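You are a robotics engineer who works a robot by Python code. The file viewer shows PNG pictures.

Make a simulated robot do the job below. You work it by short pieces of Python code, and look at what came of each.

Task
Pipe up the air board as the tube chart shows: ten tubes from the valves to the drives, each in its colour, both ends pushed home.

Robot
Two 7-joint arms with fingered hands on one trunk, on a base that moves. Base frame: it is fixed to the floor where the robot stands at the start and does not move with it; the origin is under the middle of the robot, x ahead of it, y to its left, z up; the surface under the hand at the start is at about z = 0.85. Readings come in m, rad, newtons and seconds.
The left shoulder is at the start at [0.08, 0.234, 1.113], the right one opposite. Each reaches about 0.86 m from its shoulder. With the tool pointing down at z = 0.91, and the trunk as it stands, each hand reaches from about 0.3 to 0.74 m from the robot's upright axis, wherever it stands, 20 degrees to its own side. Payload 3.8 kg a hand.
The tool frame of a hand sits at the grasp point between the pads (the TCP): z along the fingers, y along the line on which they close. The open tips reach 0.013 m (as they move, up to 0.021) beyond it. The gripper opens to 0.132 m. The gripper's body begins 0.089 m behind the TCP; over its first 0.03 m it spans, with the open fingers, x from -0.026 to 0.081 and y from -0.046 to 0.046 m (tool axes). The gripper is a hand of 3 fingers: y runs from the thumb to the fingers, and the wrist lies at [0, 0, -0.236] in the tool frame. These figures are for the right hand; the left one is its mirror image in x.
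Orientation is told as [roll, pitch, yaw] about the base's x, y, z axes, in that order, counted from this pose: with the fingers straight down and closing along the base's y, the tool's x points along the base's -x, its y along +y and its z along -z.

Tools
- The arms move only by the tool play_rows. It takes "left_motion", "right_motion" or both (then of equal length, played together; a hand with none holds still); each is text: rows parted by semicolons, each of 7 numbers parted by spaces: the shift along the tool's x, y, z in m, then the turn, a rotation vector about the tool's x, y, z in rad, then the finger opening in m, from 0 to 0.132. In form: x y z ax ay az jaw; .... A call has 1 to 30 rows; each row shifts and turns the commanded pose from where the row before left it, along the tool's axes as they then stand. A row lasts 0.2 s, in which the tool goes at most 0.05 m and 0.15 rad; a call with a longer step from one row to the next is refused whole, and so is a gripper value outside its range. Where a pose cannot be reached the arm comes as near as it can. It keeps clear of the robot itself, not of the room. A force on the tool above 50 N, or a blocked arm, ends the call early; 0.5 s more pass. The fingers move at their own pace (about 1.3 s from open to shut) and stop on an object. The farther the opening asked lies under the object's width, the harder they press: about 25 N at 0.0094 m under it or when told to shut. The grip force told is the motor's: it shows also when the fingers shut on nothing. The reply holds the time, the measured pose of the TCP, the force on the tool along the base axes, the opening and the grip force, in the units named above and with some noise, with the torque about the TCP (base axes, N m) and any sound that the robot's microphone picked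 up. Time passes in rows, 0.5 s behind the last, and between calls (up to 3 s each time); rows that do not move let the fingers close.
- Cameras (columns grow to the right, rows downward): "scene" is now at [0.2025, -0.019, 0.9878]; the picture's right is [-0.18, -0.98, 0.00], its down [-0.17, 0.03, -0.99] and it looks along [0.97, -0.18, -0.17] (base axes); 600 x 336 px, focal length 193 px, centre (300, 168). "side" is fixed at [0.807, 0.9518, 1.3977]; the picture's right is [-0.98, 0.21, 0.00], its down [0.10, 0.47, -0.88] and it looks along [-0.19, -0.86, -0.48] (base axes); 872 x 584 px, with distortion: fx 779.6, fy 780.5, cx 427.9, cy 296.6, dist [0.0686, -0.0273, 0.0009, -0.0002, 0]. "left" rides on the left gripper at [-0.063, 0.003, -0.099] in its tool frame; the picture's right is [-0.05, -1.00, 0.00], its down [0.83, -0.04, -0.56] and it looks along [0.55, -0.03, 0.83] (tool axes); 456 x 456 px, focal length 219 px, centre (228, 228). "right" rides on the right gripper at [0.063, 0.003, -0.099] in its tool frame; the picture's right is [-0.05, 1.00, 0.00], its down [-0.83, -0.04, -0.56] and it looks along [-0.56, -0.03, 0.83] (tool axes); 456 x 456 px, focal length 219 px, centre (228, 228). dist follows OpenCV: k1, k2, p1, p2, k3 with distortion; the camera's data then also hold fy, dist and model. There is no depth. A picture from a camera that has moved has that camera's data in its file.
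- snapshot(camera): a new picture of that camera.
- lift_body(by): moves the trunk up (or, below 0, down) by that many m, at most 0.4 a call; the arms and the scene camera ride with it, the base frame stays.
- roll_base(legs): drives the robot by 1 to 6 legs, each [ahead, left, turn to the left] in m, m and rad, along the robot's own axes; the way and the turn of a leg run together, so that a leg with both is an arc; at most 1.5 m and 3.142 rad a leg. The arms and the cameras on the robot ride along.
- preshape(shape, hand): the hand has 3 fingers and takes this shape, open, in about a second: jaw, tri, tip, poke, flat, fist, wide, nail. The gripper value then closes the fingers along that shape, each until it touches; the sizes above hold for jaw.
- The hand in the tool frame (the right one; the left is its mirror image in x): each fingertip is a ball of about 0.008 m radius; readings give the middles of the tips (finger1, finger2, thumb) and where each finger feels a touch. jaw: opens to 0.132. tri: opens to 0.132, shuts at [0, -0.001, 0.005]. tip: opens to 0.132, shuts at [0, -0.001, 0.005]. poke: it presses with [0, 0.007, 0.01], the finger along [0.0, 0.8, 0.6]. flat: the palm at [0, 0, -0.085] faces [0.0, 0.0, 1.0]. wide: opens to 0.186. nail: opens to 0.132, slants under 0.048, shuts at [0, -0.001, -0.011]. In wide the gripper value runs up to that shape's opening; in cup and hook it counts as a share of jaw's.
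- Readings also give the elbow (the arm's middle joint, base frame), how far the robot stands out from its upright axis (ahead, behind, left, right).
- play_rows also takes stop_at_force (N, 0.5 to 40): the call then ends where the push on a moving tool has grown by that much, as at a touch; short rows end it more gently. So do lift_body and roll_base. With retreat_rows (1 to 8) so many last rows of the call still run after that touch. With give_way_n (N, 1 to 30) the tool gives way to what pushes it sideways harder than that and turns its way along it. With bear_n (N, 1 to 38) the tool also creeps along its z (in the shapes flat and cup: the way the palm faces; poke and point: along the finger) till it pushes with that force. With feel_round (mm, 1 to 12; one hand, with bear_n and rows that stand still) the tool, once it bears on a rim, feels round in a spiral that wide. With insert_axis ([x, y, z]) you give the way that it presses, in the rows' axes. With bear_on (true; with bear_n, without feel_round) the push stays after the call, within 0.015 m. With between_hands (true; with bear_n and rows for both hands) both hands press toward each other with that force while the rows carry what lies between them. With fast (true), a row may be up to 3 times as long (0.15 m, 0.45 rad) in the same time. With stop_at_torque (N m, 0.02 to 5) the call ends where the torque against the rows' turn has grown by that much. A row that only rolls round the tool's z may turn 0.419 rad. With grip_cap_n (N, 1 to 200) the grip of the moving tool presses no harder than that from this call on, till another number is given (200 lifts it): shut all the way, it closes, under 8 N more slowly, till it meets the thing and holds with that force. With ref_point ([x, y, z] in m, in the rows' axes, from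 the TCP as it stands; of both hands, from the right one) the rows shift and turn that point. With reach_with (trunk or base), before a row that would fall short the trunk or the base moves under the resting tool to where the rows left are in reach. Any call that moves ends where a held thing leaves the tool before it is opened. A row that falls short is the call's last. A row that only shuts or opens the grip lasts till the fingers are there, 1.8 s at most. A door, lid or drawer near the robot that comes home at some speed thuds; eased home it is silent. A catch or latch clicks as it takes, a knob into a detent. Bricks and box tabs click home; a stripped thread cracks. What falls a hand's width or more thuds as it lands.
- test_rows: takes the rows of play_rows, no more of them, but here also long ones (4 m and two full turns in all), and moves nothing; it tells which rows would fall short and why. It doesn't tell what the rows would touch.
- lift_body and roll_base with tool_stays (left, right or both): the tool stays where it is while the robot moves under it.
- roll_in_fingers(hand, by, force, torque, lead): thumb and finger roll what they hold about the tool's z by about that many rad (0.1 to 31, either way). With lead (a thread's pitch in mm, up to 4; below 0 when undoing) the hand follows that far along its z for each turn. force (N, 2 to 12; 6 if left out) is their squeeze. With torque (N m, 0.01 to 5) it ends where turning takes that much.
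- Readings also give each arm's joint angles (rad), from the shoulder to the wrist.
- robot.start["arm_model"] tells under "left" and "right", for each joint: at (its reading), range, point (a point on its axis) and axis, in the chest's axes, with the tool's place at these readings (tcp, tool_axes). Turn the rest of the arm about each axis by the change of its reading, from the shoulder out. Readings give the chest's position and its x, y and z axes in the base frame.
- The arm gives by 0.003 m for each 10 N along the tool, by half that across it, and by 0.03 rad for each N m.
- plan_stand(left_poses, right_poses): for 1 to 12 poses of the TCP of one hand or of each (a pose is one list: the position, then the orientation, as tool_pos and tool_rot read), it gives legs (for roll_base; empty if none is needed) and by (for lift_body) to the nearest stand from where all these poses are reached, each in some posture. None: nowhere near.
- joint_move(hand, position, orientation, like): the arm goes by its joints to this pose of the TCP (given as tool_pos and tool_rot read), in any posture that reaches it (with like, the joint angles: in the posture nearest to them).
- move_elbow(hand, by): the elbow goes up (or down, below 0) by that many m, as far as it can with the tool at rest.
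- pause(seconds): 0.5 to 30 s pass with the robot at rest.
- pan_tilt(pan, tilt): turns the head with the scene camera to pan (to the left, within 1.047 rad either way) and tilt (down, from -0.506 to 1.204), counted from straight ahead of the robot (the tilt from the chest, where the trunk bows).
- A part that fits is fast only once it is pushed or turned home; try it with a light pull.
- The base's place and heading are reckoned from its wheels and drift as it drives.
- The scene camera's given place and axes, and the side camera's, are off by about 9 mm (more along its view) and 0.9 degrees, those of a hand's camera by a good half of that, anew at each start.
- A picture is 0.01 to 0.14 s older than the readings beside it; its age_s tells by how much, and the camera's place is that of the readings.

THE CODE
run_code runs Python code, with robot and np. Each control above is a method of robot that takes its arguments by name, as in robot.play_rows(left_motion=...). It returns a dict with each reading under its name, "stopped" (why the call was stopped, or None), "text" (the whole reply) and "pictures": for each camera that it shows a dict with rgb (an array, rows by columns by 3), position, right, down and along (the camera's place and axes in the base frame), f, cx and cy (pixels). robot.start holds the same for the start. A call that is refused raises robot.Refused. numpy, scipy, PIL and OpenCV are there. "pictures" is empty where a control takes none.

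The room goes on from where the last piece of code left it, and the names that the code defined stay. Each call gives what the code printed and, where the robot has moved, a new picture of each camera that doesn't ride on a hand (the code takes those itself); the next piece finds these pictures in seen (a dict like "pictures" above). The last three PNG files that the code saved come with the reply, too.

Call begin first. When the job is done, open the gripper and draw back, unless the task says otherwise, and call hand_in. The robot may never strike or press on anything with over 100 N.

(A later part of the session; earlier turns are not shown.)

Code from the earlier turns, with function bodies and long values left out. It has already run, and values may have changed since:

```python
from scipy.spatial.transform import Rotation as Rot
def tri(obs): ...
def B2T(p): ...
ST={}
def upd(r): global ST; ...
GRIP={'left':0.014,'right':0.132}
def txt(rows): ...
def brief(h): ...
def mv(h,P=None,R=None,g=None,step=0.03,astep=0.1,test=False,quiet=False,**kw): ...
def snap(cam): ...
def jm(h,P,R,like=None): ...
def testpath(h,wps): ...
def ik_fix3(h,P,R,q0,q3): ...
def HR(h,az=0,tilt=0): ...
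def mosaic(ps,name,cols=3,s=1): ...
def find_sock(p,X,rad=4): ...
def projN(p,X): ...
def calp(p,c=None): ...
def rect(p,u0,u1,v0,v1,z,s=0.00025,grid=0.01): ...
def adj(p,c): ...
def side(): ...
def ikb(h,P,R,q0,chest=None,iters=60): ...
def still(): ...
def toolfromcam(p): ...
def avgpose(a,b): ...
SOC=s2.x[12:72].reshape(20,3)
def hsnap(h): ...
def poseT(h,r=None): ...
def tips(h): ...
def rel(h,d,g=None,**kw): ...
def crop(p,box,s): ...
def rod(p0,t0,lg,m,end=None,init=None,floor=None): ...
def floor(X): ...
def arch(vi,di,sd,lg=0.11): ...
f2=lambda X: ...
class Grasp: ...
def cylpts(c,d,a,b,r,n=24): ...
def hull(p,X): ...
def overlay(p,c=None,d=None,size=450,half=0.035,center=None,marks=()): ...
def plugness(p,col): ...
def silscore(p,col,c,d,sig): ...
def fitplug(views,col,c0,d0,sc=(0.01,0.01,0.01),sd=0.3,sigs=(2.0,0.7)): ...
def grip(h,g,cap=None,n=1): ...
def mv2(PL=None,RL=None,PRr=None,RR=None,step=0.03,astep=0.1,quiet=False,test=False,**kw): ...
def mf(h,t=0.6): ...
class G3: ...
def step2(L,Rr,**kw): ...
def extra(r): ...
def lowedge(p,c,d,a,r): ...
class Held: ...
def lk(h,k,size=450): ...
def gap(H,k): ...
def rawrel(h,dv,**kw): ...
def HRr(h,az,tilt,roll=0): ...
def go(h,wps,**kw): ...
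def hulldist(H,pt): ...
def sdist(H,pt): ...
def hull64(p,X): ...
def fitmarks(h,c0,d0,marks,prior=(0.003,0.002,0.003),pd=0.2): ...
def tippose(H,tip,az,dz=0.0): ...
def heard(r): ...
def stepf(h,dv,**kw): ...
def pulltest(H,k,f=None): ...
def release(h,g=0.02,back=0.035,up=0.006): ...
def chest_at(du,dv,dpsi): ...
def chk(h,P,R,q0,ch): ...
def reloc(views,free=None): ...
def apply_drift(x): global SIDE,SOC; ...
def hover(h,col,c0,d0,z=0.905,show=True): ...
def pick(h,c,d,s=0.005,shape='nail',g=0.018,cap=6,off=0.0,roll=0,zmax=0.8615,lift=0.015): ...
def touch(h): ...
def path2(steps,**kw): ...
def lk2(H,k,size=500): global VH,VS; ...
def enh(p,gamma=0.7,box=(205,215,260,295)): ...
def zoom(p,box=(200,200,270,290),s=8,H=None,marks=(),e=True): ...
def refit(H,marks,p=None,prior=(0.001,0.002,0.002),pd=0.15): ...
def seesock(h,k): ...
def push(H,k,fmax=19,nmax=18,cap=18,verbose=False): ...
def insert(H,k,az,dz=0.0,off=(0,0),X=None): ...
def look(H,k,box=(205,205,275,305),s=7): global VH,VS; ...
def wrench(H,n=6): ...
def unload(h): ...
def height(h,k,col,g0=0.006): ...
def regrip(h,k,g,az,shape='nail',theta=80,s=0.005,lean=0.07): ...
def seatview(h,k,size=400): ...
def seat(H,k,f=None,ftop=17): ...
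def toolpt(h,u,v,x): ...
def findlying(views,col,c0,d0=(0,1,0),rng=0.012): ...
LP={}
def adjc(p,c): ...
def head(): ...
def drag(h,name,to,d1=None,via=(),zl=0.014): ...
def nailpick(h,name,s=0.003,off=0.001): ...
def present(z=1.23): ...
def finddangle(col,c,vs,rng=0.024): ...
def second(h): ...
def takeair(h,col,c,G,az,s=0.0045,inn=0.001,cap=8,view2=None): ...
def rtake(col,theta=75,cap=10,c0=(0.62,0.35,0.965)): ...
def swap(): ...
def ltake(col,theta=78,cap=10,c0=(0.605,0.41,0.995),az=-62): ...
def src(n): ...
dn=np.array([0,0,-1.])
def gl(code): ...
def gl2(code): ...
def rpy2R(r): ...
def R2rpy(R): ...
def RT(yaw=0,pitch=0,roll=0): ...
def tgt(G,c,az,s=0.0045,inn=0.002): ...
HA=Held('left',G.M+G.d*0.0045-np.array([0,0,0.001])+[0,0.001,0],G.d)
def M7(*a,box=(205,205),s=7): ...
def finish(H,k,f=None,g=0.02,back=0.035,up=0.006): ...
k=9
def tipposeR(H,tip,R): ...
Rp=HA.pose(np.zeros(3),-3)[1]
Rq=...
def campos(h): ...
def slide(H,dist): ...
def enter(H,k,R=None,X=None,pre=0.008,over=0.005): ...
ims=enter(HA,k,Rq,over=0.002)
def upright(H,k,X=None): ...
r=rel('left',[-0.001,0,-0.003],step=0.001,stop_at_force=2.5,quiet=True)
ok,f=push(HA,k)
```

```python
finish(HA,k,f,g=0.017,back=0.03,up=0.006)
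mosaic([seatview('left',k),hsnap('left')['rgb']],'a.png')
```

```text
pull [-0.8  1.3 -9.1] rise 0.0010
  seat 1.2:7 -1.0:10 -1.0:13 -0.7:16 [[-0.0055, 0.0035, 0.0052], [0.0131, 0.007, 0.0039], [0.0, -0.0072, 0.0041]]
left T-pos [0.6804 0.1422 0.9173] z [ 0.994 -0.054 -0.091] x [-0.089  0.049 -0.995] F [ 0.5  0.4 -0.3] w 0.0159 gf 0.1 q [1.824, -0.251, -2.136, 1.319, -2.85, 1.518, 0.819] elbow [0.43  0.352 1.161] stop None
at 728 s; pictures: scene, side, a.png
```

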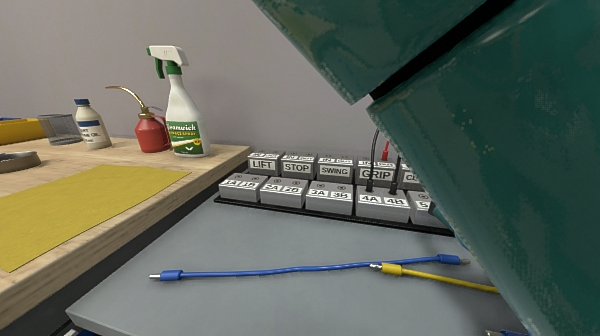

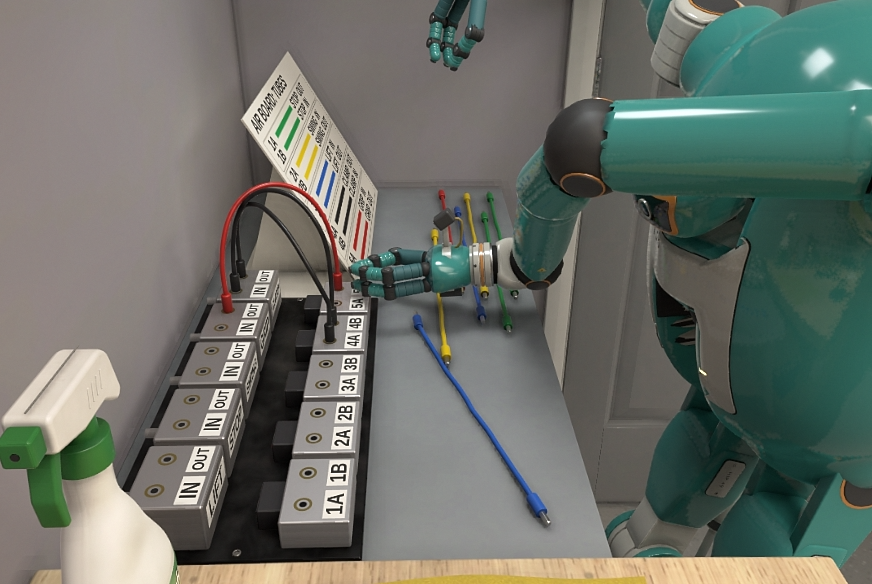

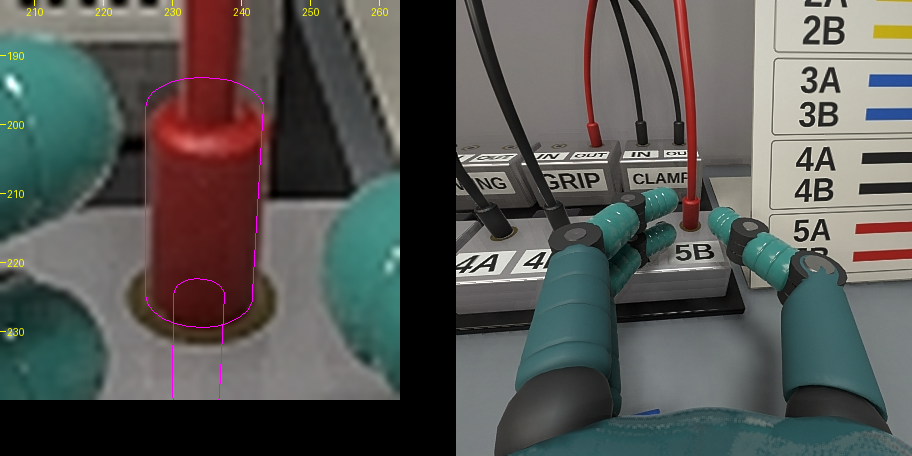

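```python
r=go('left',[([0.665,0.145,0.96],HR('left',-3,72)),([0.62,0.18,1.02],HR('left',-10,45)),([0.57,0.22,1.02],HR('left',-50,20)),([0.55,0.20,1.0],HR('left',-90,0))])
print(ikb('right',np.array([0.56,-0.11,1.18]),HR('right',15,25),ST['right_joint angles']))
p=hsnap('left'); im=rect(p,0.42,0.70,-0.10,0.40,0.853,s=0.0005,grid=0.02); im.save('a.png')
```

```text
left T-pos [0.5512 0.1987 1.0009] z [ 0.006 -0.    -1.   ] x [-0.002  1.    -0.   ] F [0.6 0.5 1. ] w 0.0159 gf 0.1 q [2.044, 0.269, -1.545, 1.445, -1.215, 1.328, -1.808] elbow [0.453 0.475 1.3  ] stop None
(array([ 1.7862,  2.2396, -1.2059,  2.1662, -1.1797,  1.4447, -1.2436]), np.float64(4.633617618496938e-06), np.float64(1.1920649713143205e-05), array([ 0.2171, -0.2738,  1.2956]))
at 734 s; pictures: scene, side, a.png
```

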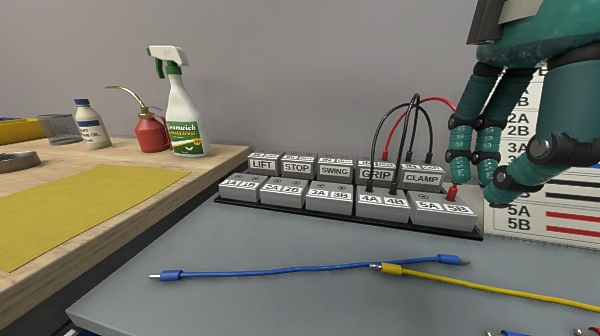

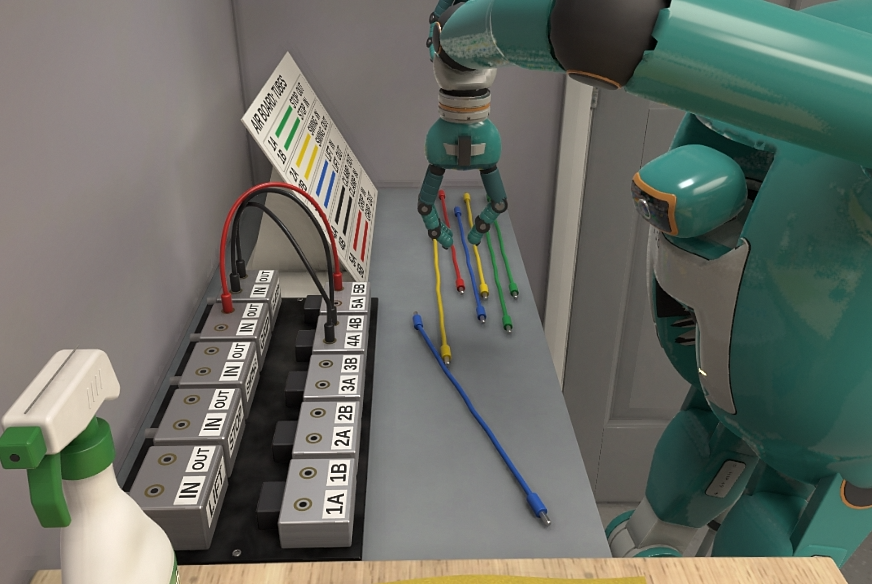

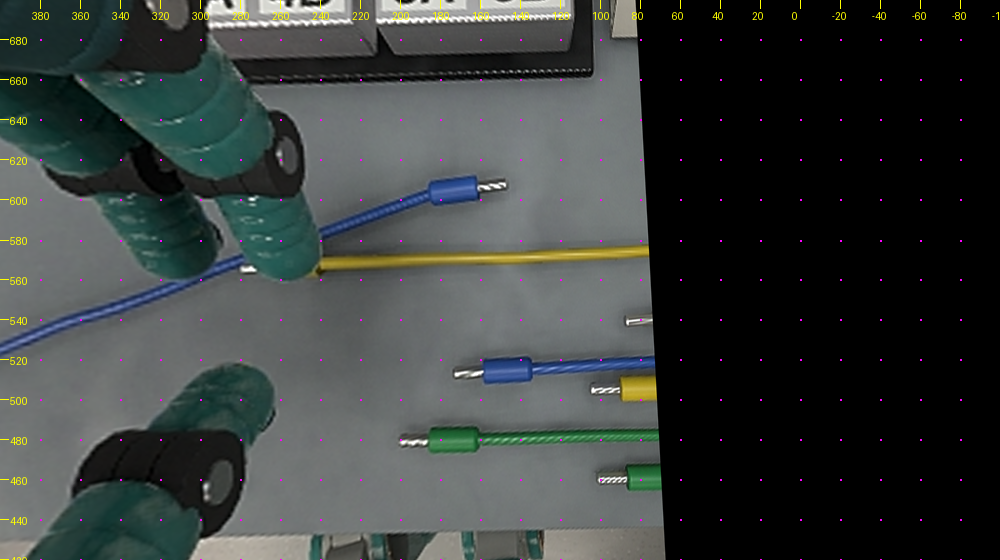

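```python
PARK_R=([0.56,-0.11,1.18],HR('right',15,25)); r=go('right',[PARK_R])
print(LP['red2']); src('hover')
GRIP['left']=0.026
res_=hover('left','red',LP['red2'][1],LP['red2'][2],z=0.905,show=True)
```

```text
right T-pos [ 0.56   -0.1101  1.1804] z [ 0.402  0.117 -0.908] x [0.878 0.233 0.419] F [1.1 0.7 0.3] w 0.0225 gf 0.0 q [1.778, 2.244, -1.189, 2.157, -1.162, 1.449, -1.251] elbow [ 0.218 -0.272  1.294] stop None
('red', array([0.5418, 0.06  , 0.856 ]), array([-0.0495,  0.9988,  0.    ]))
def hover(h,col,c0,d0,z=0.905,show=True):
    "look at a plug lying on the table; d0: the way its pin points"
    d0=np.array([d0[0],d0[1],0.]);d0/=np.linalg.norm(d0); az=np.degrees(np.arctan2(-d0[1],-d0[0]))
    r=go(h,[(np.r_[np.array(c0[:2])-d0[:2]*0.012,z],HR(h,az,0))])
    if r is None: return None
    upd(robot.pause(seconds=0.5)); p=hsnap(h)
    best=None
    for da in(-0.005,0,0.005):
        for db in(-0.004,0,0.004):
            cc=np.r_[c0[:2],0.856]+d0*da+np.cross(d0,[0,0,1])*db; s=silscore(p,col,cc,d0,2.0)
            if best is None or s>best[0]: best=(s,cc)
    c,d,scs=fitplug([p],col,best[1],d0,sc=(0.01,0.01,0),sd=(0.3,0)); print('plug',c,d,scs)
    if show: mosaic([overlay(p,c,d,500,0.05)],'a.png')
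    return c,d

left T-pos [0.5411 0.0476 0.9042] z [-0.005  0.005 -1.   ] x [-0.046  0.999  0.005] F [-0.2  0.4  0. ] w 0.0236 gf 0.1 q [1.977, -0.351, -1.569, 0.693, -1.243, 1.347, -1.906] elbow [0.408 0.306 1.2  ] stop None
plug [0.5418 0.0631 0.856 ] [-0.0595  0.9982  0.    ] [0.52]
at 737 s; pictures: scene, side, a.png
```

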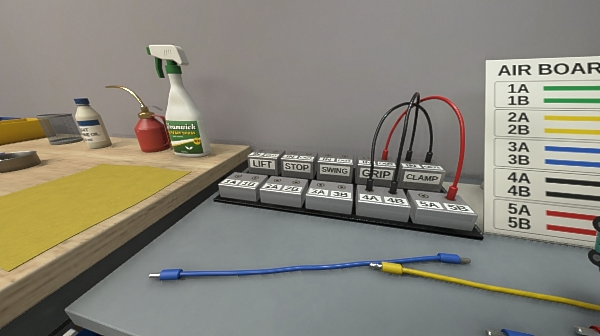

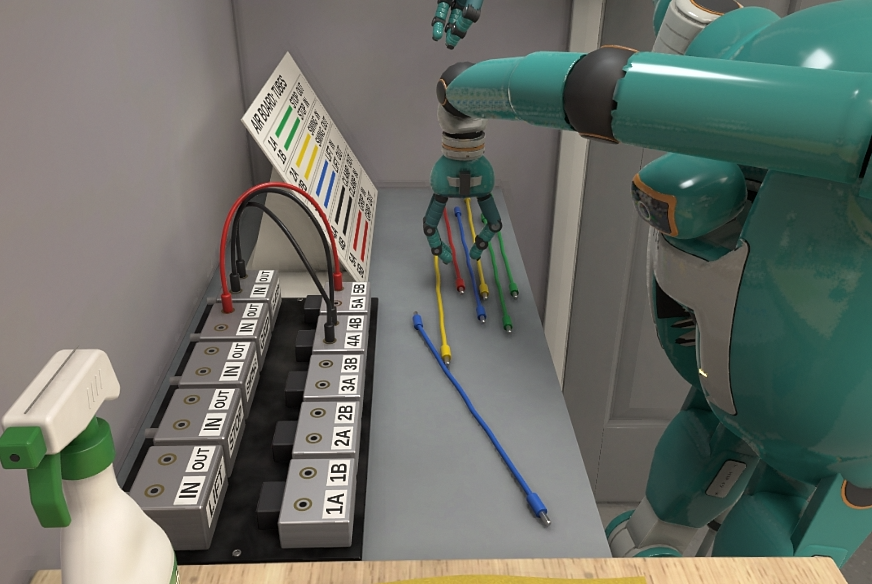

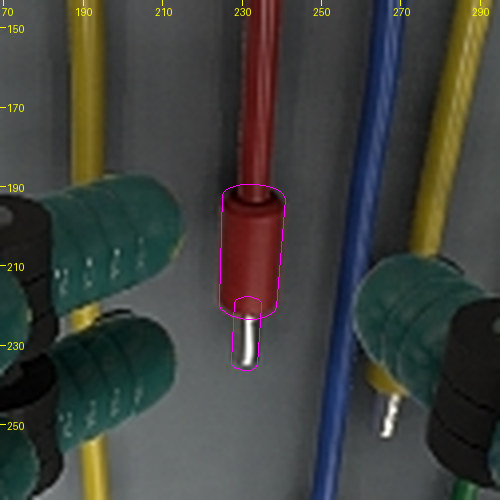

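```python
c,d=res_; LP['red2']=('red',c,d)
Rl=HR('left',np.degrees(np.arctan2(-d[1],-d[0])),0)
print(testpath('left',[([0.542,0.062,0.855],Rl),([0.542,0.062,0.88],Rl),([0.548,0.20,0.88],Rl),([0.60,0.40,0.88],HR('left',-85,0))])[:300])
```

```text
every row is in reach
left fingertips at the last pose, as now bent (base frame): [[0.685, 0.257, 0.873], [0.689, 0.281, 0.874], [0.645, 0.274, 0.874]]
at 737 s; pictures: scene, side
```

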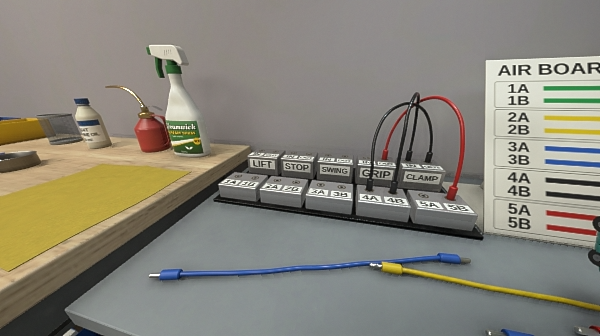

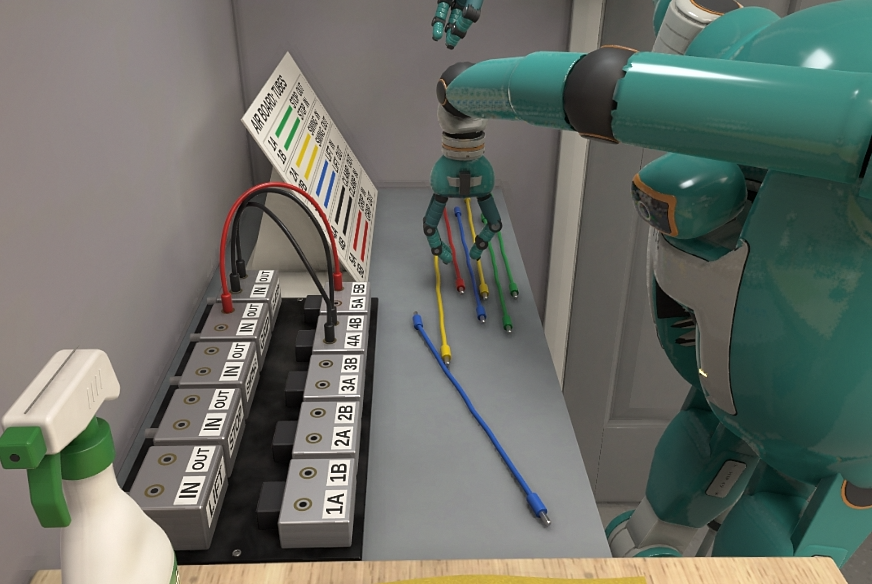

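```python
ims=drag('left','red2',(0.59,0.42),d1=(0.1,1),via=[(0.548,0.20)],zl=0.019)
mosaic(ims+[hsnap('left')['rgb']],'a.png')
```

```text
left T-pos [0.5414 0.0503 0.9036] z [ 0.    -0.006 -1.   ] x [-0.063  0.998 -0.006] F [-0.4 -0.8 -0.6] w 0.0236 gf 0.1 q [1.974, -0.321, -1.574, 0.749, -1.248, 1.323, -1.866] elbow [0.415 0.317 1.205] stop None
plug [0.5419 0.0628 0.856 ] [-0.0638  0.998   0.    ] [0.51]
  above: err [0.0012 0.0001]
  down True tips z [0.8619 0.8614 0.8637] None
  shut 0.0057 4.8 [[-0.0095, 0.0046, 0.0068], [0.0128, 0.0047, 0.0072], [-0.0002, -0.0062, 0.0073]] [0.8617 0.8622 0.8625]
  lifted 0.0001 6.7 None
not held
at 745 s; pictures: scene, side, a.png
```

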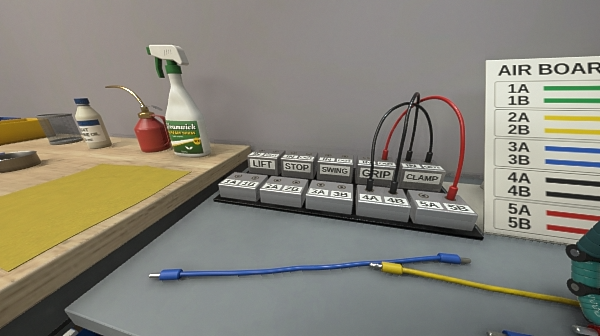

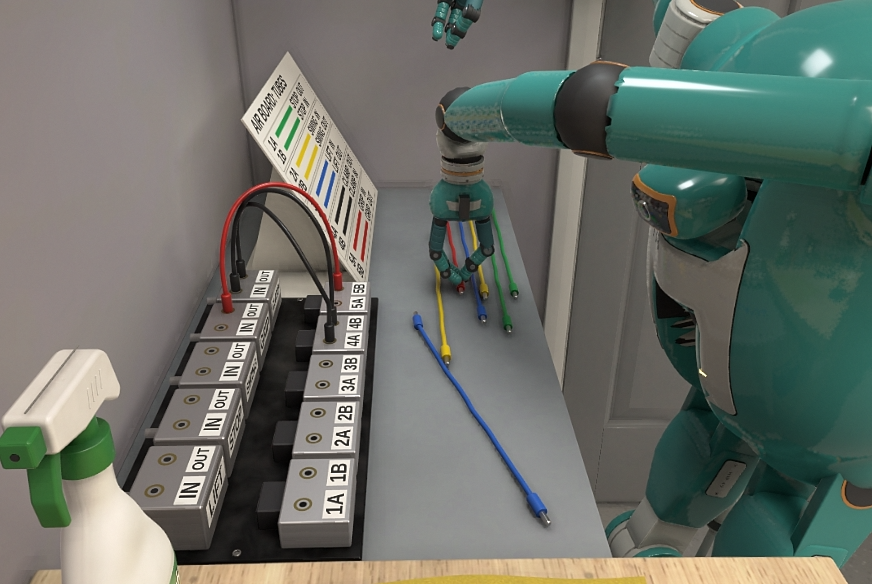

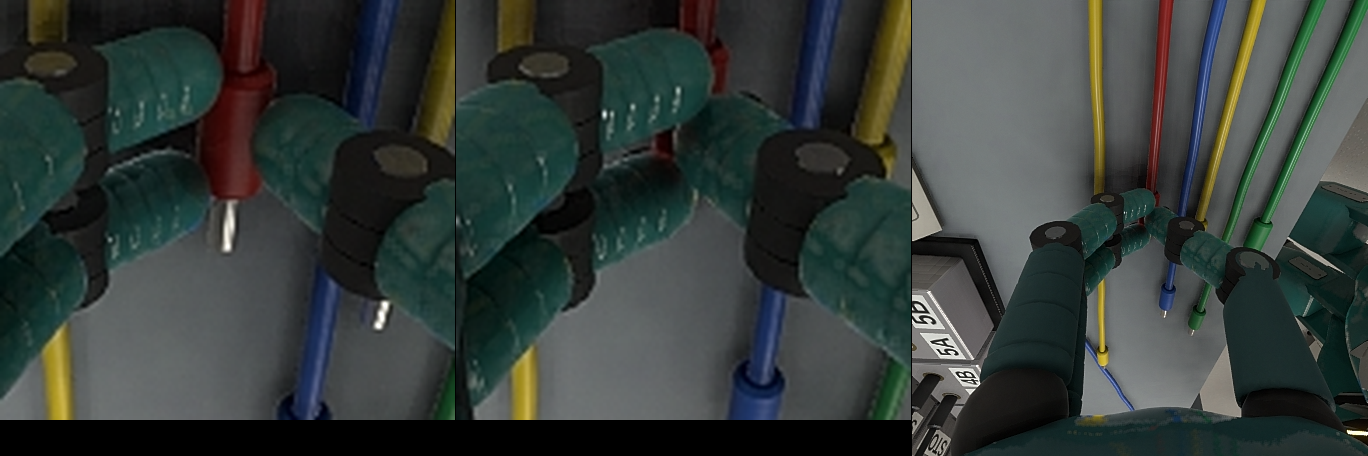

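```python
grip('left',0.017,200,3); rel('left',[0,0,0.012],quiet=True); upd(robot.pause(seconds=0.5))
p=hsnap('left'); c,d,scs=fitplug([p],'red',c,d,sc=(0.004,0.004,0),sd=(0.2,0)); print(c,d,scs)
def nudge(h,c,d,dv,z=0.8635,g=0.017):
    az=np.degrees(np.arctan2(-d[1],-d[0])); R=HR(h,az,0); M=np.array([0,-0.001,0.0045])
    at=lambda q,z: np.r_[q[:2],z]-R@M
    mv(h,at(c,0.875),R,g=g,step=0.01,quiet=True); mv(h,at(c,z),R,step=0.002,stop_at_force=2,quiet=True)
    r=mv(h,at(c+dv,z),R,step=0.003,stop_at_force=4,quiet=True); print('  nudge',r['stopped'],tips(h)[:,2]); rel(h,[0,0,0.022],step=0.008,quiet=True)
nudge('left',c,d,np.array([0.011,0,0])); upd(robot.pause(seconds=0.5))
p=hsnap('left'); c,d,scs=fitplug([p],'red',c+[0.006,0,0],d,sc=(0.004,0.004,0),sd=(0.2,0)); print(c,d,scs)
mosaic([overlay(p,c,d,500,0.05),np.array(rect(p,0.49,0.60,0.0,0.12,0.853,s=0.00025,grid=0.01))],'a.png')
```

```text
grip left w 0.0172 gf 0.0 touch None tips [[-0.0128, 0.016, 0.005], [0.0123, 0.0176, 0.0046], [0.0002, -0.017, 0.0037]]
[0.5415 0.0639 0.856 ] [-0.0537  0.9986  0.    ] [0.49]
  nudge None [0.8641 0.8645 0.8655]
[0.546  0.0643 0.856 ] [-0.0368  0.9993  0.    ] [0.49]
at 753 s; pictures: scene, side, a.png
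```

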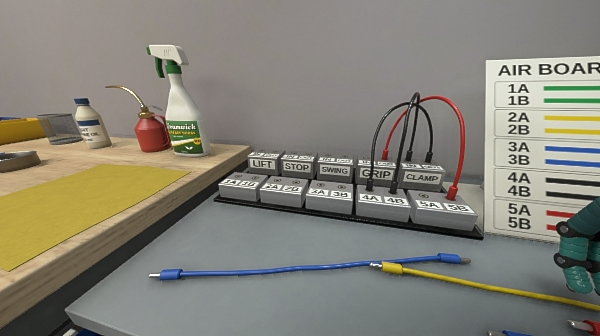

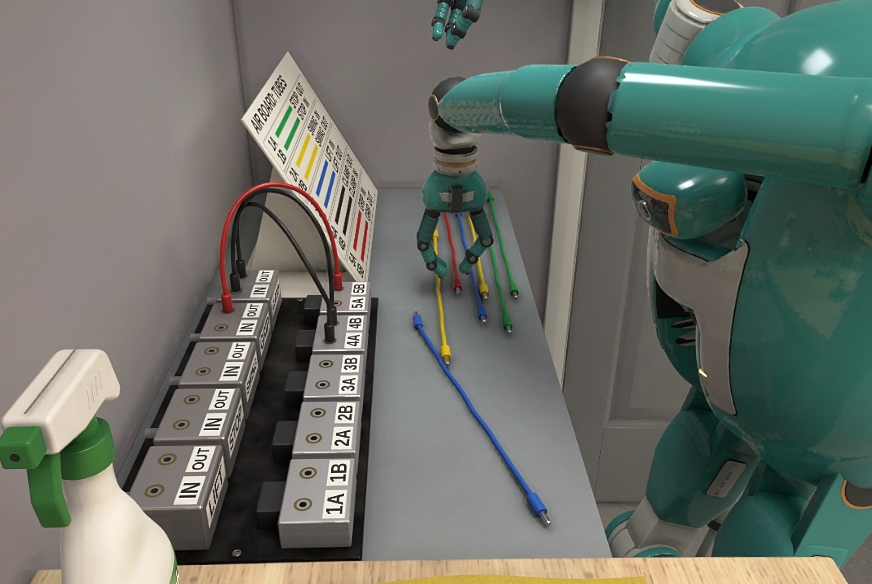

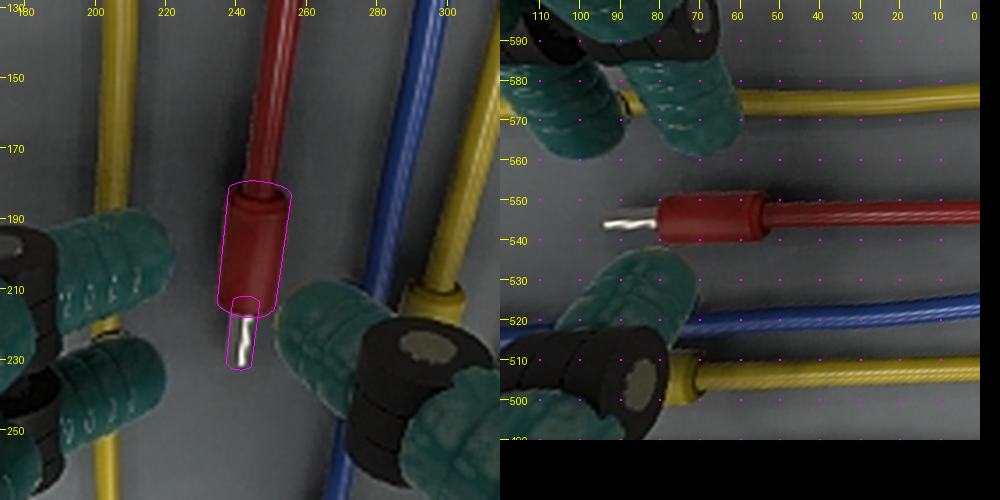

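```python
def drag(h,name,to,d1=None,via=(),zl=0.014,s=0.001,g=0.017,off=0.0,zmax=0.864,cd=None):
    col,c0,d0=LP[name]
    if ST[h+'_shape']!='jaw': upd(robot.preshape(shape='jaw',hand=h)); grip(h,0.026,200,6)
    elif cd is None: GRIP[h]=0.026
    res=cd or hover(h,col,c0,d0,z=0.905,show=False)
    if res is None: return []
    c,d=res; LP[name]=(col,c,d); ims=pick(h,c,d,s=s,shape='jaw',g=g,cap=8,zmax=zmax,lift=zl,off=off)
    if not touch(h) or sum(t is not None for t in touch(h))<2: print('not held'); return ims
    P,R=poseT(h); d1=np.array([*(d if d1 is None else d1)[:2],0.]); d1/=np.linalg.norm(d1); R1=HR(h,np.degrees(np.arctan2(-d1[1],-d1[0])),0)
    r=go(h,[(np.r_[v,P[2]],R1) for v in list(via)+[to]],step=0.015)
    if r is None or r['stopped']: return ims
    rel(h,[0,0,-zl+0.001],step=0.004,quiet=True,stop_at_force=4); grip(h,0.022,None,2); rel(h,[0,0,0.035],step=0.015,quiet=True)
    LP[name]=(col,np.r_[to,0.856]+d1*s,d1); return ims
grip('left',0.022,None,2)
ims=drag('left','red2',(0.59,0.42),d1=(0.1,1),via=[(0.548,0.20)],zl=0.018,s=0.005,g=0.0145,off=0.0005,zmax=0.8615,cd=(c,d))
mosaic(ims+[hsnap('left')['rgb']],'a.png')
```

```text
grip left w 0.0225 gf 0.1 touch None tips [[-0.0116, 0.0189, 0.0055], [0.0115, 0.0185, 0.0053], [-0.0008, -0.0199, 0.004]]
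  above: err [0.0014 0.0011]
  down True tips z [0.8584 0.8588 0.8599] [None, None, [0.0006, -0.0177, 0.0141]]
  shut 0.0048 7.4 [[-0.0088, 0.0053, 0.009], [0.0126, 0.0063, 0.0067], [0.0, -0.0047, 0.0075]] [0.8577 0.8598 0.8598]
  lifted 0.0046 7.9 [[-0.0071, 0.0055, 0.0065], [0.0107, 0.0056, 0.0073], [0.0001, -0.0049, 0.007]]
left T-pos [0.5904 0.421  0.8812] z [-0.005  0.    -1.   ] x [ 0.102  0.995 -0.   ] F [ 0.2 -0.8 -0.1] w 0.0042 gf 7.8 q [1.778, 0.721, -1.773, 1.676, -1.415, 1.114, -2.19] elbow [0.433 0.641 1.246] stop None
  grip left w 0.0229 gf 0.1 touch None tips [[-0.0114, 0.0185, 0.0056], [0.0113, 0.019, 0.0049], [0.0005, -0.0218, 0.0045]]
at 769 s; pictures: scene, side, a.png
```

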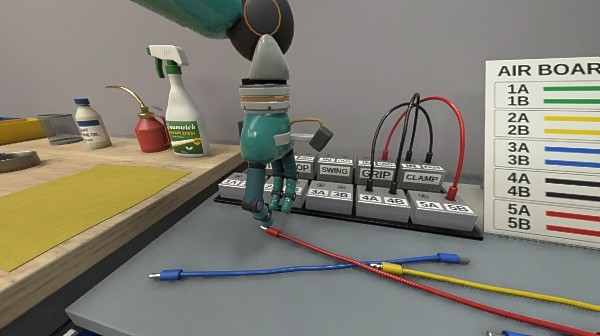

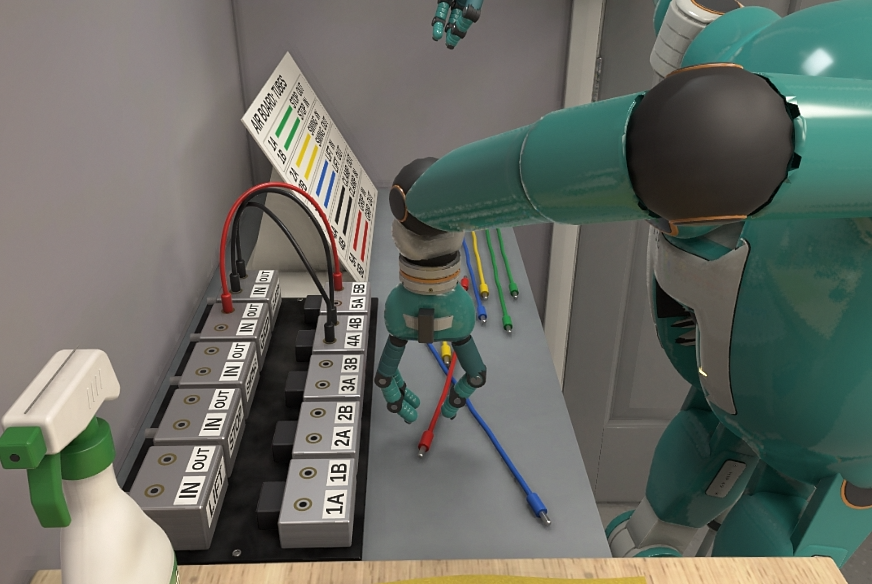

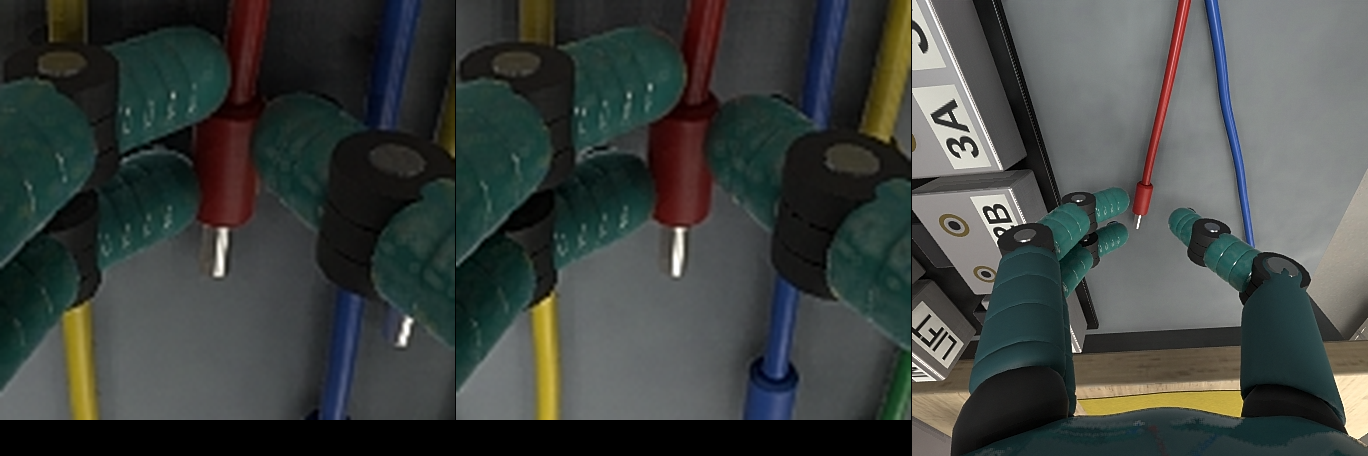

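```python
p=hsnap('left'); c,d,scs=findlying([p],'red',np.array([0.597,0.423]),(0.2,1,0)); print(c,d,scs); LP['red2']=('red',c,d)
ok,ims=nailpick('left','red2'); print(ok)
if ok: ok=present()
mosaic(ims+[crop(hsnap('left'),(170,180,300,300),3.5)],'a.png')
```

```text
[0.5861 0.4272 0.856 ] [0.2238 0.9746 0.    ] [0.51]
  grip left w 0.0268 gf 0.0 touch None tips [[-0.012, 0.0218, -0.0107], [0.0121, 0.0205, -0.0114], [-0.0002, -0.0222, -0.0121]]
left T-pos [0.5841 0.4153 0.8926] z [ 0.005  0.002 -1.   ] x [0.22  0.975 0.003] F [-0.1 -0.7 -0.8] w 0.0268 gf 0.0 q [1.791, 0.73, -1.749, 1.717, -1.429, 1.134, -2.267] elbow [0.432 0.64  1.246] stop None
plug [0.5871 0.428  0.856 ] [0.2298 0.9732 0.    ] [0.51]
  above: err [-0.0008  0.0001]
  down True tips z [0.8586 0.8577 0.8598] None
  shut 0.0084 6.2 [[-0.0104, 0.0079, -0.008], [0.0109, 0.0074, -0.0079], [0.0004, -0.0076, -0.0107]] [0.8583 0.8582 0.8591]
  lifted 0.0084 3.6 [[-0.0094, 0.0063, -0.01], [0.0112, 0.0047, -0.0098], [0.0005, -0.0074, -0.0105]]
  grip left w 0.0071 gf 9.5 touch [[-0.0078, 0.0049, -0.0098], [0.011, 0.0058, -0.0108], [0.0001, -0.0079, -0.0117]] tips [[-0.0123, 0.0111, -0.0107], [0.0118, 0.0106, -0.0111], [-0.0006, -0.0134, -0.0129]]
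True
left T-pos [0.5859 0.4255 0.941 ] z [-0.001  0.001 -1.   ] x [0.227 0.974 0.001] F [-0.7 -0.1 -0.2] w 0.007 gf 9.8 q [1.854, 0.798, -1.7, 1.731, -1.347, 1.215, -2.33] elbow [0.421 0.655 1.274] stop None
left T-pos [0.5735 0.4295 1.05  ] z [ 0.008 -0.087 -0.996] x [-0.087  0.992 -0.087] F [ 0.5 -0.2 -1. ] w 0.0068 gf 9.8 q [2.019, 0.956, -1.628, 1.784, -1.136, 1.3, -2.096] elbow [0.384 0.679 1.332] stop None
left T-pos [0.5777 0.4418 1.1384] z [ 0.07  -0.497 -0.865] x [-0.122  0.856 -0.502] F [ 0.2  0.1 -0.6] w 0.0057 gf 10.3 q [1.906, 1.211, -1.421, 1.751, -0.855, 1.215, -2.307] elbow [0.323 0.741 1.322] stop None
left T-pos [0.5691 0.4995 1.2313] z [ 0.189 -0.743 -0.642] x [-0.154  0.623 -0.767] F [-0.2 -0.6  0.3] w 0.0046 gf 9.4 q [1.822, 1.463, -1.281, 1.693, -0.553, 1.203, -2.473] elbow [0.257 0.785 1.308] stop None
[[-0.0064, 0.0026, -0.0055], [0.0082, 0.0052, -0.0087], [0.0042, -0.0053, -0.0076]]
at 792 s; pictures: scene, side, a.png
```

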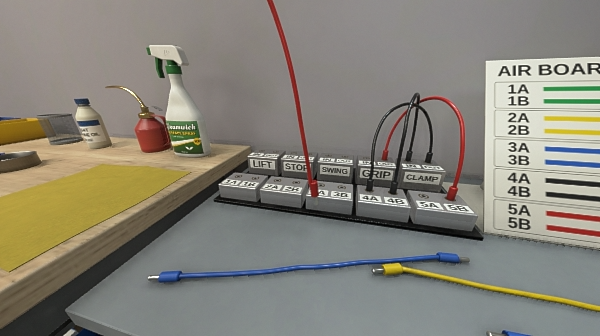

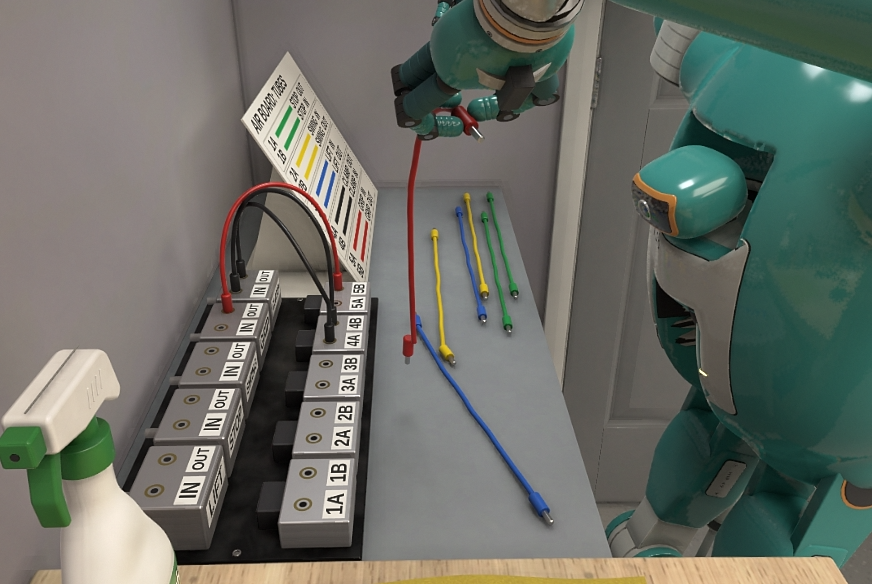

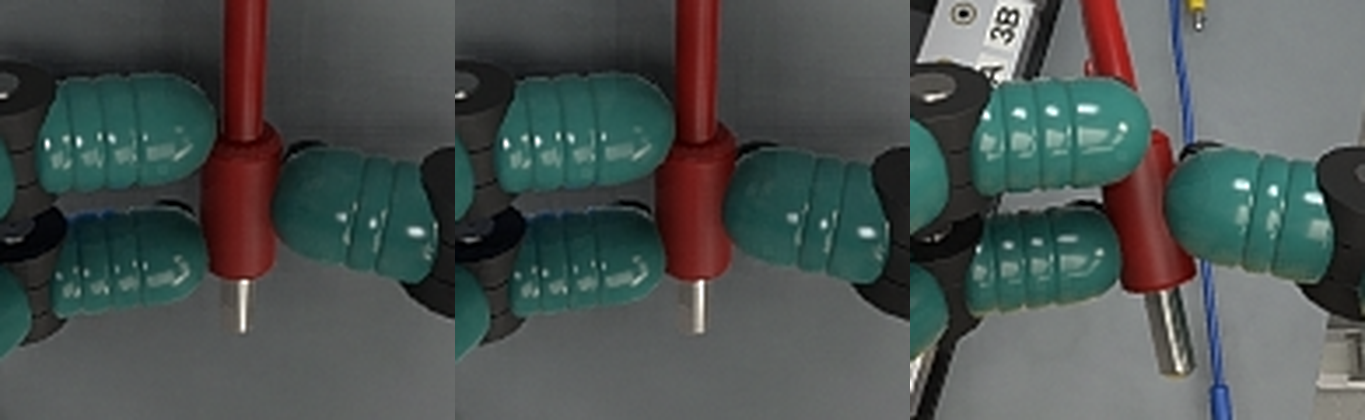

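```python
vs=[side(),head()]; c0=tri([(vs[0],408,346),(vs[1],314,188)]); print(c0)
c0=np.array(c0[0] if isinstance(c0,tuple) else c0)
HB,ims=rtake('red',75,c0=c0); print(touch('left'))
mosaic(ims+[crop(hsnap('left'),(170,180,300,300),2.3)],'a.png',cols=4)
```

```text
(array([0.6128, 0.3625, 0.9366]), [array([0.5243, 0.9207]), array([ 0.4372, -0.65  ])])
dangling [0.6305 0.3809 0.933 ] [0.56, 0.5]
right T-pos [0.6064 0.335  0.9487] z [ 0.486  0.836 -0.257] x [0.126 0.224 0.966] F [ 0.2 -0.3 -0.6] w 0.0377 gf 0.0 q [0.534, 0.817, -0.785, 2.206, -2.876, 0.539, -0.962] elbow [ 0.405 -0.149  0.972] stop None
  near [0.634  0.3832 0.9339] [0.45, 0.56]
  refit [0.6341 0.3836 0.9339] [0.41] shift [ 0.001   0.0011 -0.0009]
  grip right w 0.0095 gf 2.8 touch [[0.0055, 0.0056, 0.0032], [-0.0113, 0.0064, 0.0054], [0.0002, -0.0061, 0.0031]] tips [[0.0121, 0.0091, 0.0046], [-0.0118, 0.0133, 0.0047], [0.0002, -0.0133, 0.0039]]
  grip right w 0.0088 gf 7.3 touch [[0.0074, 0.0042, 0.004], [-0.012, 0.0062, 0.0052], [0.0002, -0.0059, 0.0035]] tips [[0.0121, 0.0091, 0.0046], [-0.0118, 0.0133, 0.0047], [-0.0001, -0.0133, 0.0027]]
[[-0.0069, 0.002, -0.0056], [0.0078, 0.0043, -0.0072], [0.0038, -0.0044, -0.0075]]
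at 806 s; pictures: scene, side, a.png
```

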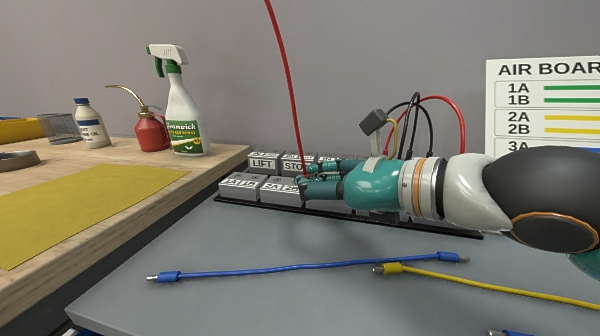

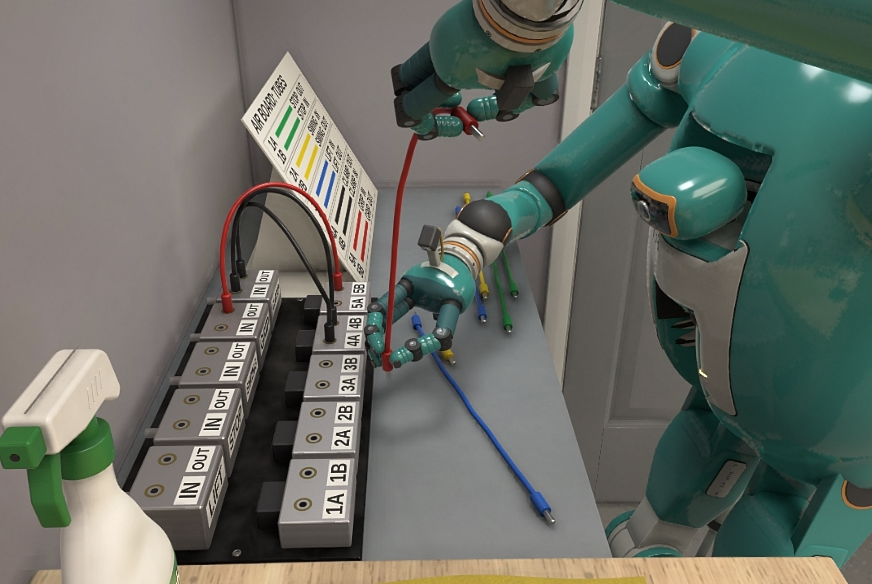

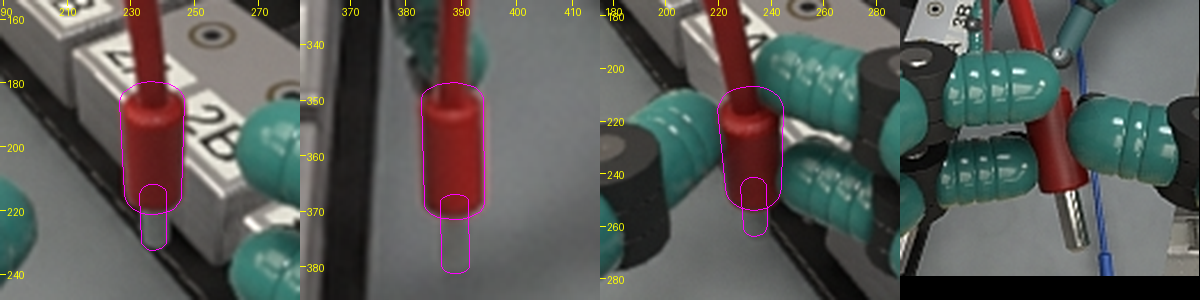

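```python
grip('right',0,10,4)
ok=swap()
if ok:
    upd(robot.pause(seconds=4))
    vs=[hsnap('left'),head()]; c,scs=finddangle('red',np.array([0.60,0.41,1.0]),vs,rng=0.03)
    mosaic([overlay(p,c,dn,400,0.04) for p in vs]+[crop(hsnap('right'),(170,180,300,300),3)],'a.png')
```

```text
grip right w 0.0088 gf 7.4 touch [[0.0067, 0.0043, 0.0035], [-0.0112, 0.0063, 0.005], [-0.0009, -0.0061, 0.0027]] tips [[0.0121, 0.0091, 0.0046], [-0.0118, 0.0133, 0.0047], [-0.0001, -0.0133, 0.0027]]
left T-pos [0.6249 0.428  1.041 ] z [ 0.387 -0.822 -0.417] x [-0.177  0.378 -0.909] F [-0.1  0.1  0.8] w 0.0013 gf 13.7 q [1.333, 1.283, -1.293, 1.892, -0.59, 0.463, -2.705] elbow [0.295 0.79  1.199] stop None
right T-pos [0.5994 0.2337 1.2511] z [ 0.168  0.686 -0.708] x [0.176 0.686 0.706] F [ 0.1  0.4 -0.3] w 0.0087 gf 6.7 q [1.403, 1.171, -0.387, 1.958, -1.262, 1.463, -1.478] elbow [ 0.502 -0.148  1.222] stop None
[[-0.0068, 0.0015, -0.0072], [0.0081, 0.0047, -0.0069], [0.0029, -0.0048, -0.0083]] [[0.0054, 0.0051, 0.0047], [-0.0116, 0.0064, 0.0046], [0.0002, -0.0051, 0.0034]]
  grip left w 0.0395 gf 0.1 touch None tips [[-0.0128, 0.0276, -0.0108], [0.0119, 0.0282, -0.0108], [0.0001, -0.0296, -0.0117]]
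left T-pos [0.598  0.4865 1.07  ] z [ 0.388 -0.822 -0.417] x [-0.178  0.377 -0.909] F [ 0.7 -0.5 -0.3] w 0.0393 gf 0.1 q [1.239, 1.456, -1.159, 1.918, -0.49, 0.614, -2.784] elbow [0.242 0.808 1.216] stop None
  grip left w 0.0338 gf 0.1 touch None tips [[-0.0125, 0.0263, 0.0055], [0.0116, 0.0263, 0.004], [0.0001, -0.0262, 0.0053]]
[[0.0056, 0.0051, 0.005], [-0.0112, 0.0062, 0.0045], [0.0001, -0.0056, 0.0029]]
dangling [0.6087 0.4081 0.9992] [0.54, 0.46]
at 826 s; pictures: scene, side, a.png
```

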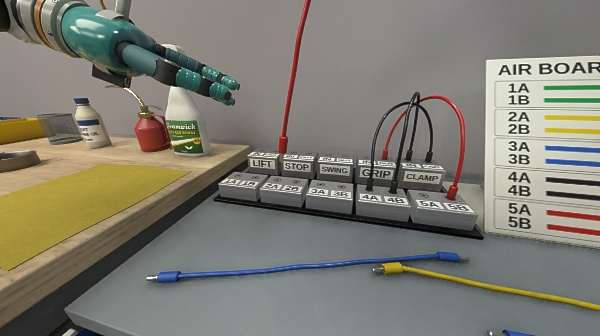

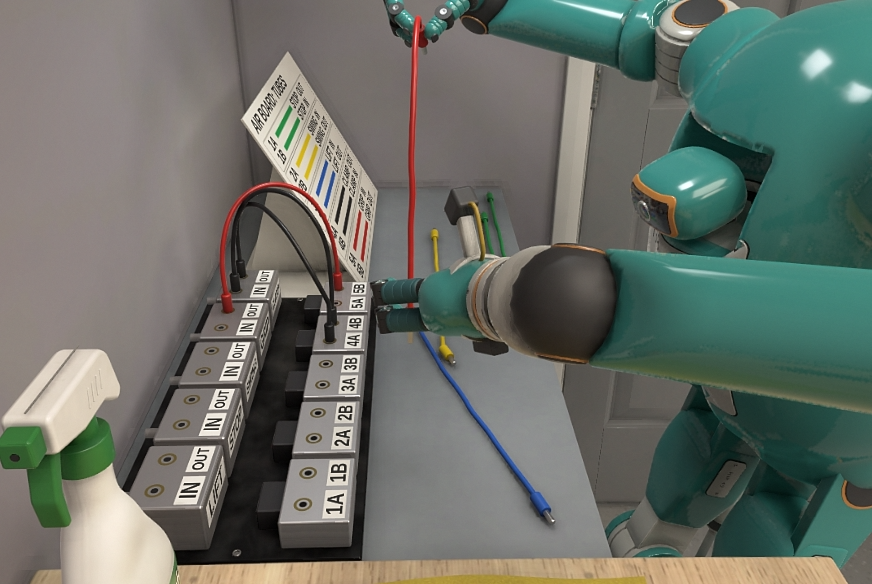

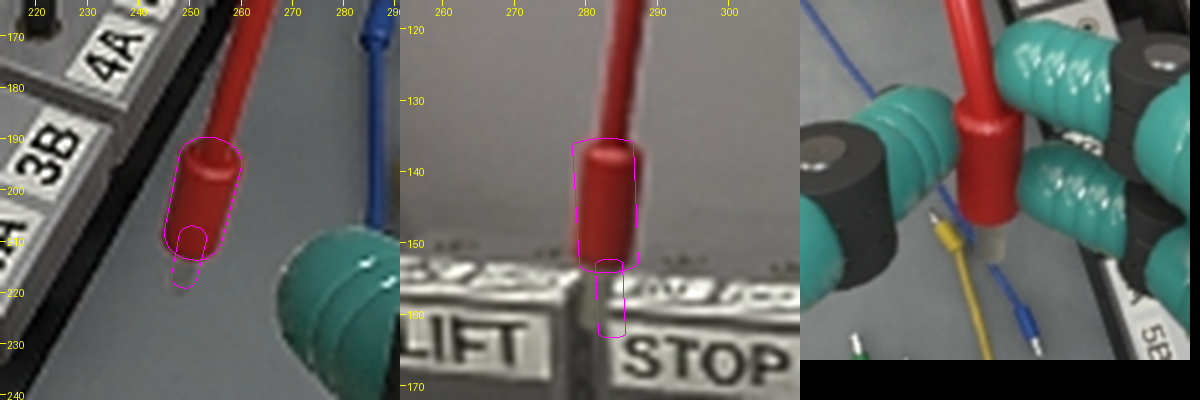

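```python
def takeair(h,col,c,G,az,s=0.004,inn=0.0012,cap=8,view2=None,sd=0.12):
    view2=view2 or (lambda:second(h)); dn=np.array([0,0,-1.]); d=dn
    def tgt(c,d):
        P,R=G.pose(c-d*s,az,d); return P+R[:,2]*inn,R
    P,R=tgt(c,d); mv(h,P-R[:,2]*0.025,R,g=0.032,quiet=True); upd(robot.pause(seconds=1.0)); vs=[hsnap(h),view2()]
    c,d,scs=fitplug(vs,col,c,dn,sc=(0.005,0.005,0.004),sd=0); c,d,scs=fitplug(vs,col,c,dn,sc=(0.003,0.003,0.003),sd=sd,sigs=(1.0,0.7))
    print('  near',c,d,scs); ims=[overlay(p,c,d,300,0.03) for p in vs]
    if min(scs)<0.2 or d[2]>-0.96: print('  poor fit'); return None,ims
    P,R=tgt(c,d); t=testpath(h,[(P,R)])
    if not t.startswith('every row'): print('TEST',t); return None,ims
    mv(h,P,R,step=0.008,quiet=True); upd(robot.pause(seconds=0.5)); p=hsnap(h)
    c2,d,scs=fitplug([p],col,c,d,sc=(0.003,0.003,0),sd=0,sigs=(1.2,0.7)); P2,R2=tgt(c2,d); print('  refit',c2,scs,'shift',P2-poseT(h)[0])
    if scs[0]<0.2 or np.linalg.norm(c2-c)>0.005: return None,ims+[overlay(p,c2,d,300,0.03)]
    mv(h,P2,R2,g=0.016,quiet=True); grip(h,0.0,5,3); grip(h,0,cap,3)
    H=Held(h,G.M+G.d*s+[0,0.001,0],G.d); c,d=H.world(); t=touch(h)
    return (H if t and all(x is not None for x in t) else None),ims+[overlay(hsnap(h),c,d,300,0.03)]
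HA,ims=ltake('red',76,c0=c); mosaic(ims,'a.png'); print(brief('left'))
```

```text
dangling [0.6087 0.4081 0.9992] [0.54, 0.46]
left T-pos [0.5857 0.4557 1.0134] z [ 0.457 -0.855 -0.246] x [-0.115  0.218 -0.969] F [ 0.7 -0.3 -0.4] w 0.0338 gf 0.1 q [0.796, 1.299, -0.871, 1.983, -0.517, 0.445, -2.964] elbow [0.224 0.81  1.123] stop None
  near [0.6095 0.4086 0.9986] [ 0.0146  0.122  -0.9924] [0.45, 0.53]
  refit [0.6099 0.4084 0.9986] [0.53] shift [-0.0005 -0.0015  0.0002]
  grip left w 0.0054 gf 4.5 touch [[-0.0069, 0.0062, 0.0045], [0.0116, 0.0048, 0.006], [0.0006, -0.0065, 0.0044]] tips [[-0.012, 0.009, 0.0052], [0.012, 0.0118, 0.0065], [-0.0003, -0.0132, 0.0044]]
  grip left w 0.0059 gf 9.8 touch [[-0.0074, 0.0056, 0.0027], [0.0106, 0.0052, 0.0043], [0.0011, -0.0064, 0.0039]] tips [[-0.0118, 0.0093, 0.0047], [0.0127, 0.0111, 0.006], [-0.0002, -0.0125, 0.0047]]
left T-pos [0.6084 0.4111 1.003 ] z [ 0.461 -0.821 -0.337] x [-0.097  0.331 -0.939] F [-1.  -0.2  0.1] w 0.0059 gf 9.8 q [1.014, 1.216, -1.065, 1.993, -0.899, 0.323, -2.613] elbow [0.274 0.793 1.135] stop None
at 834 s; pictures: scene, side, a.png
```

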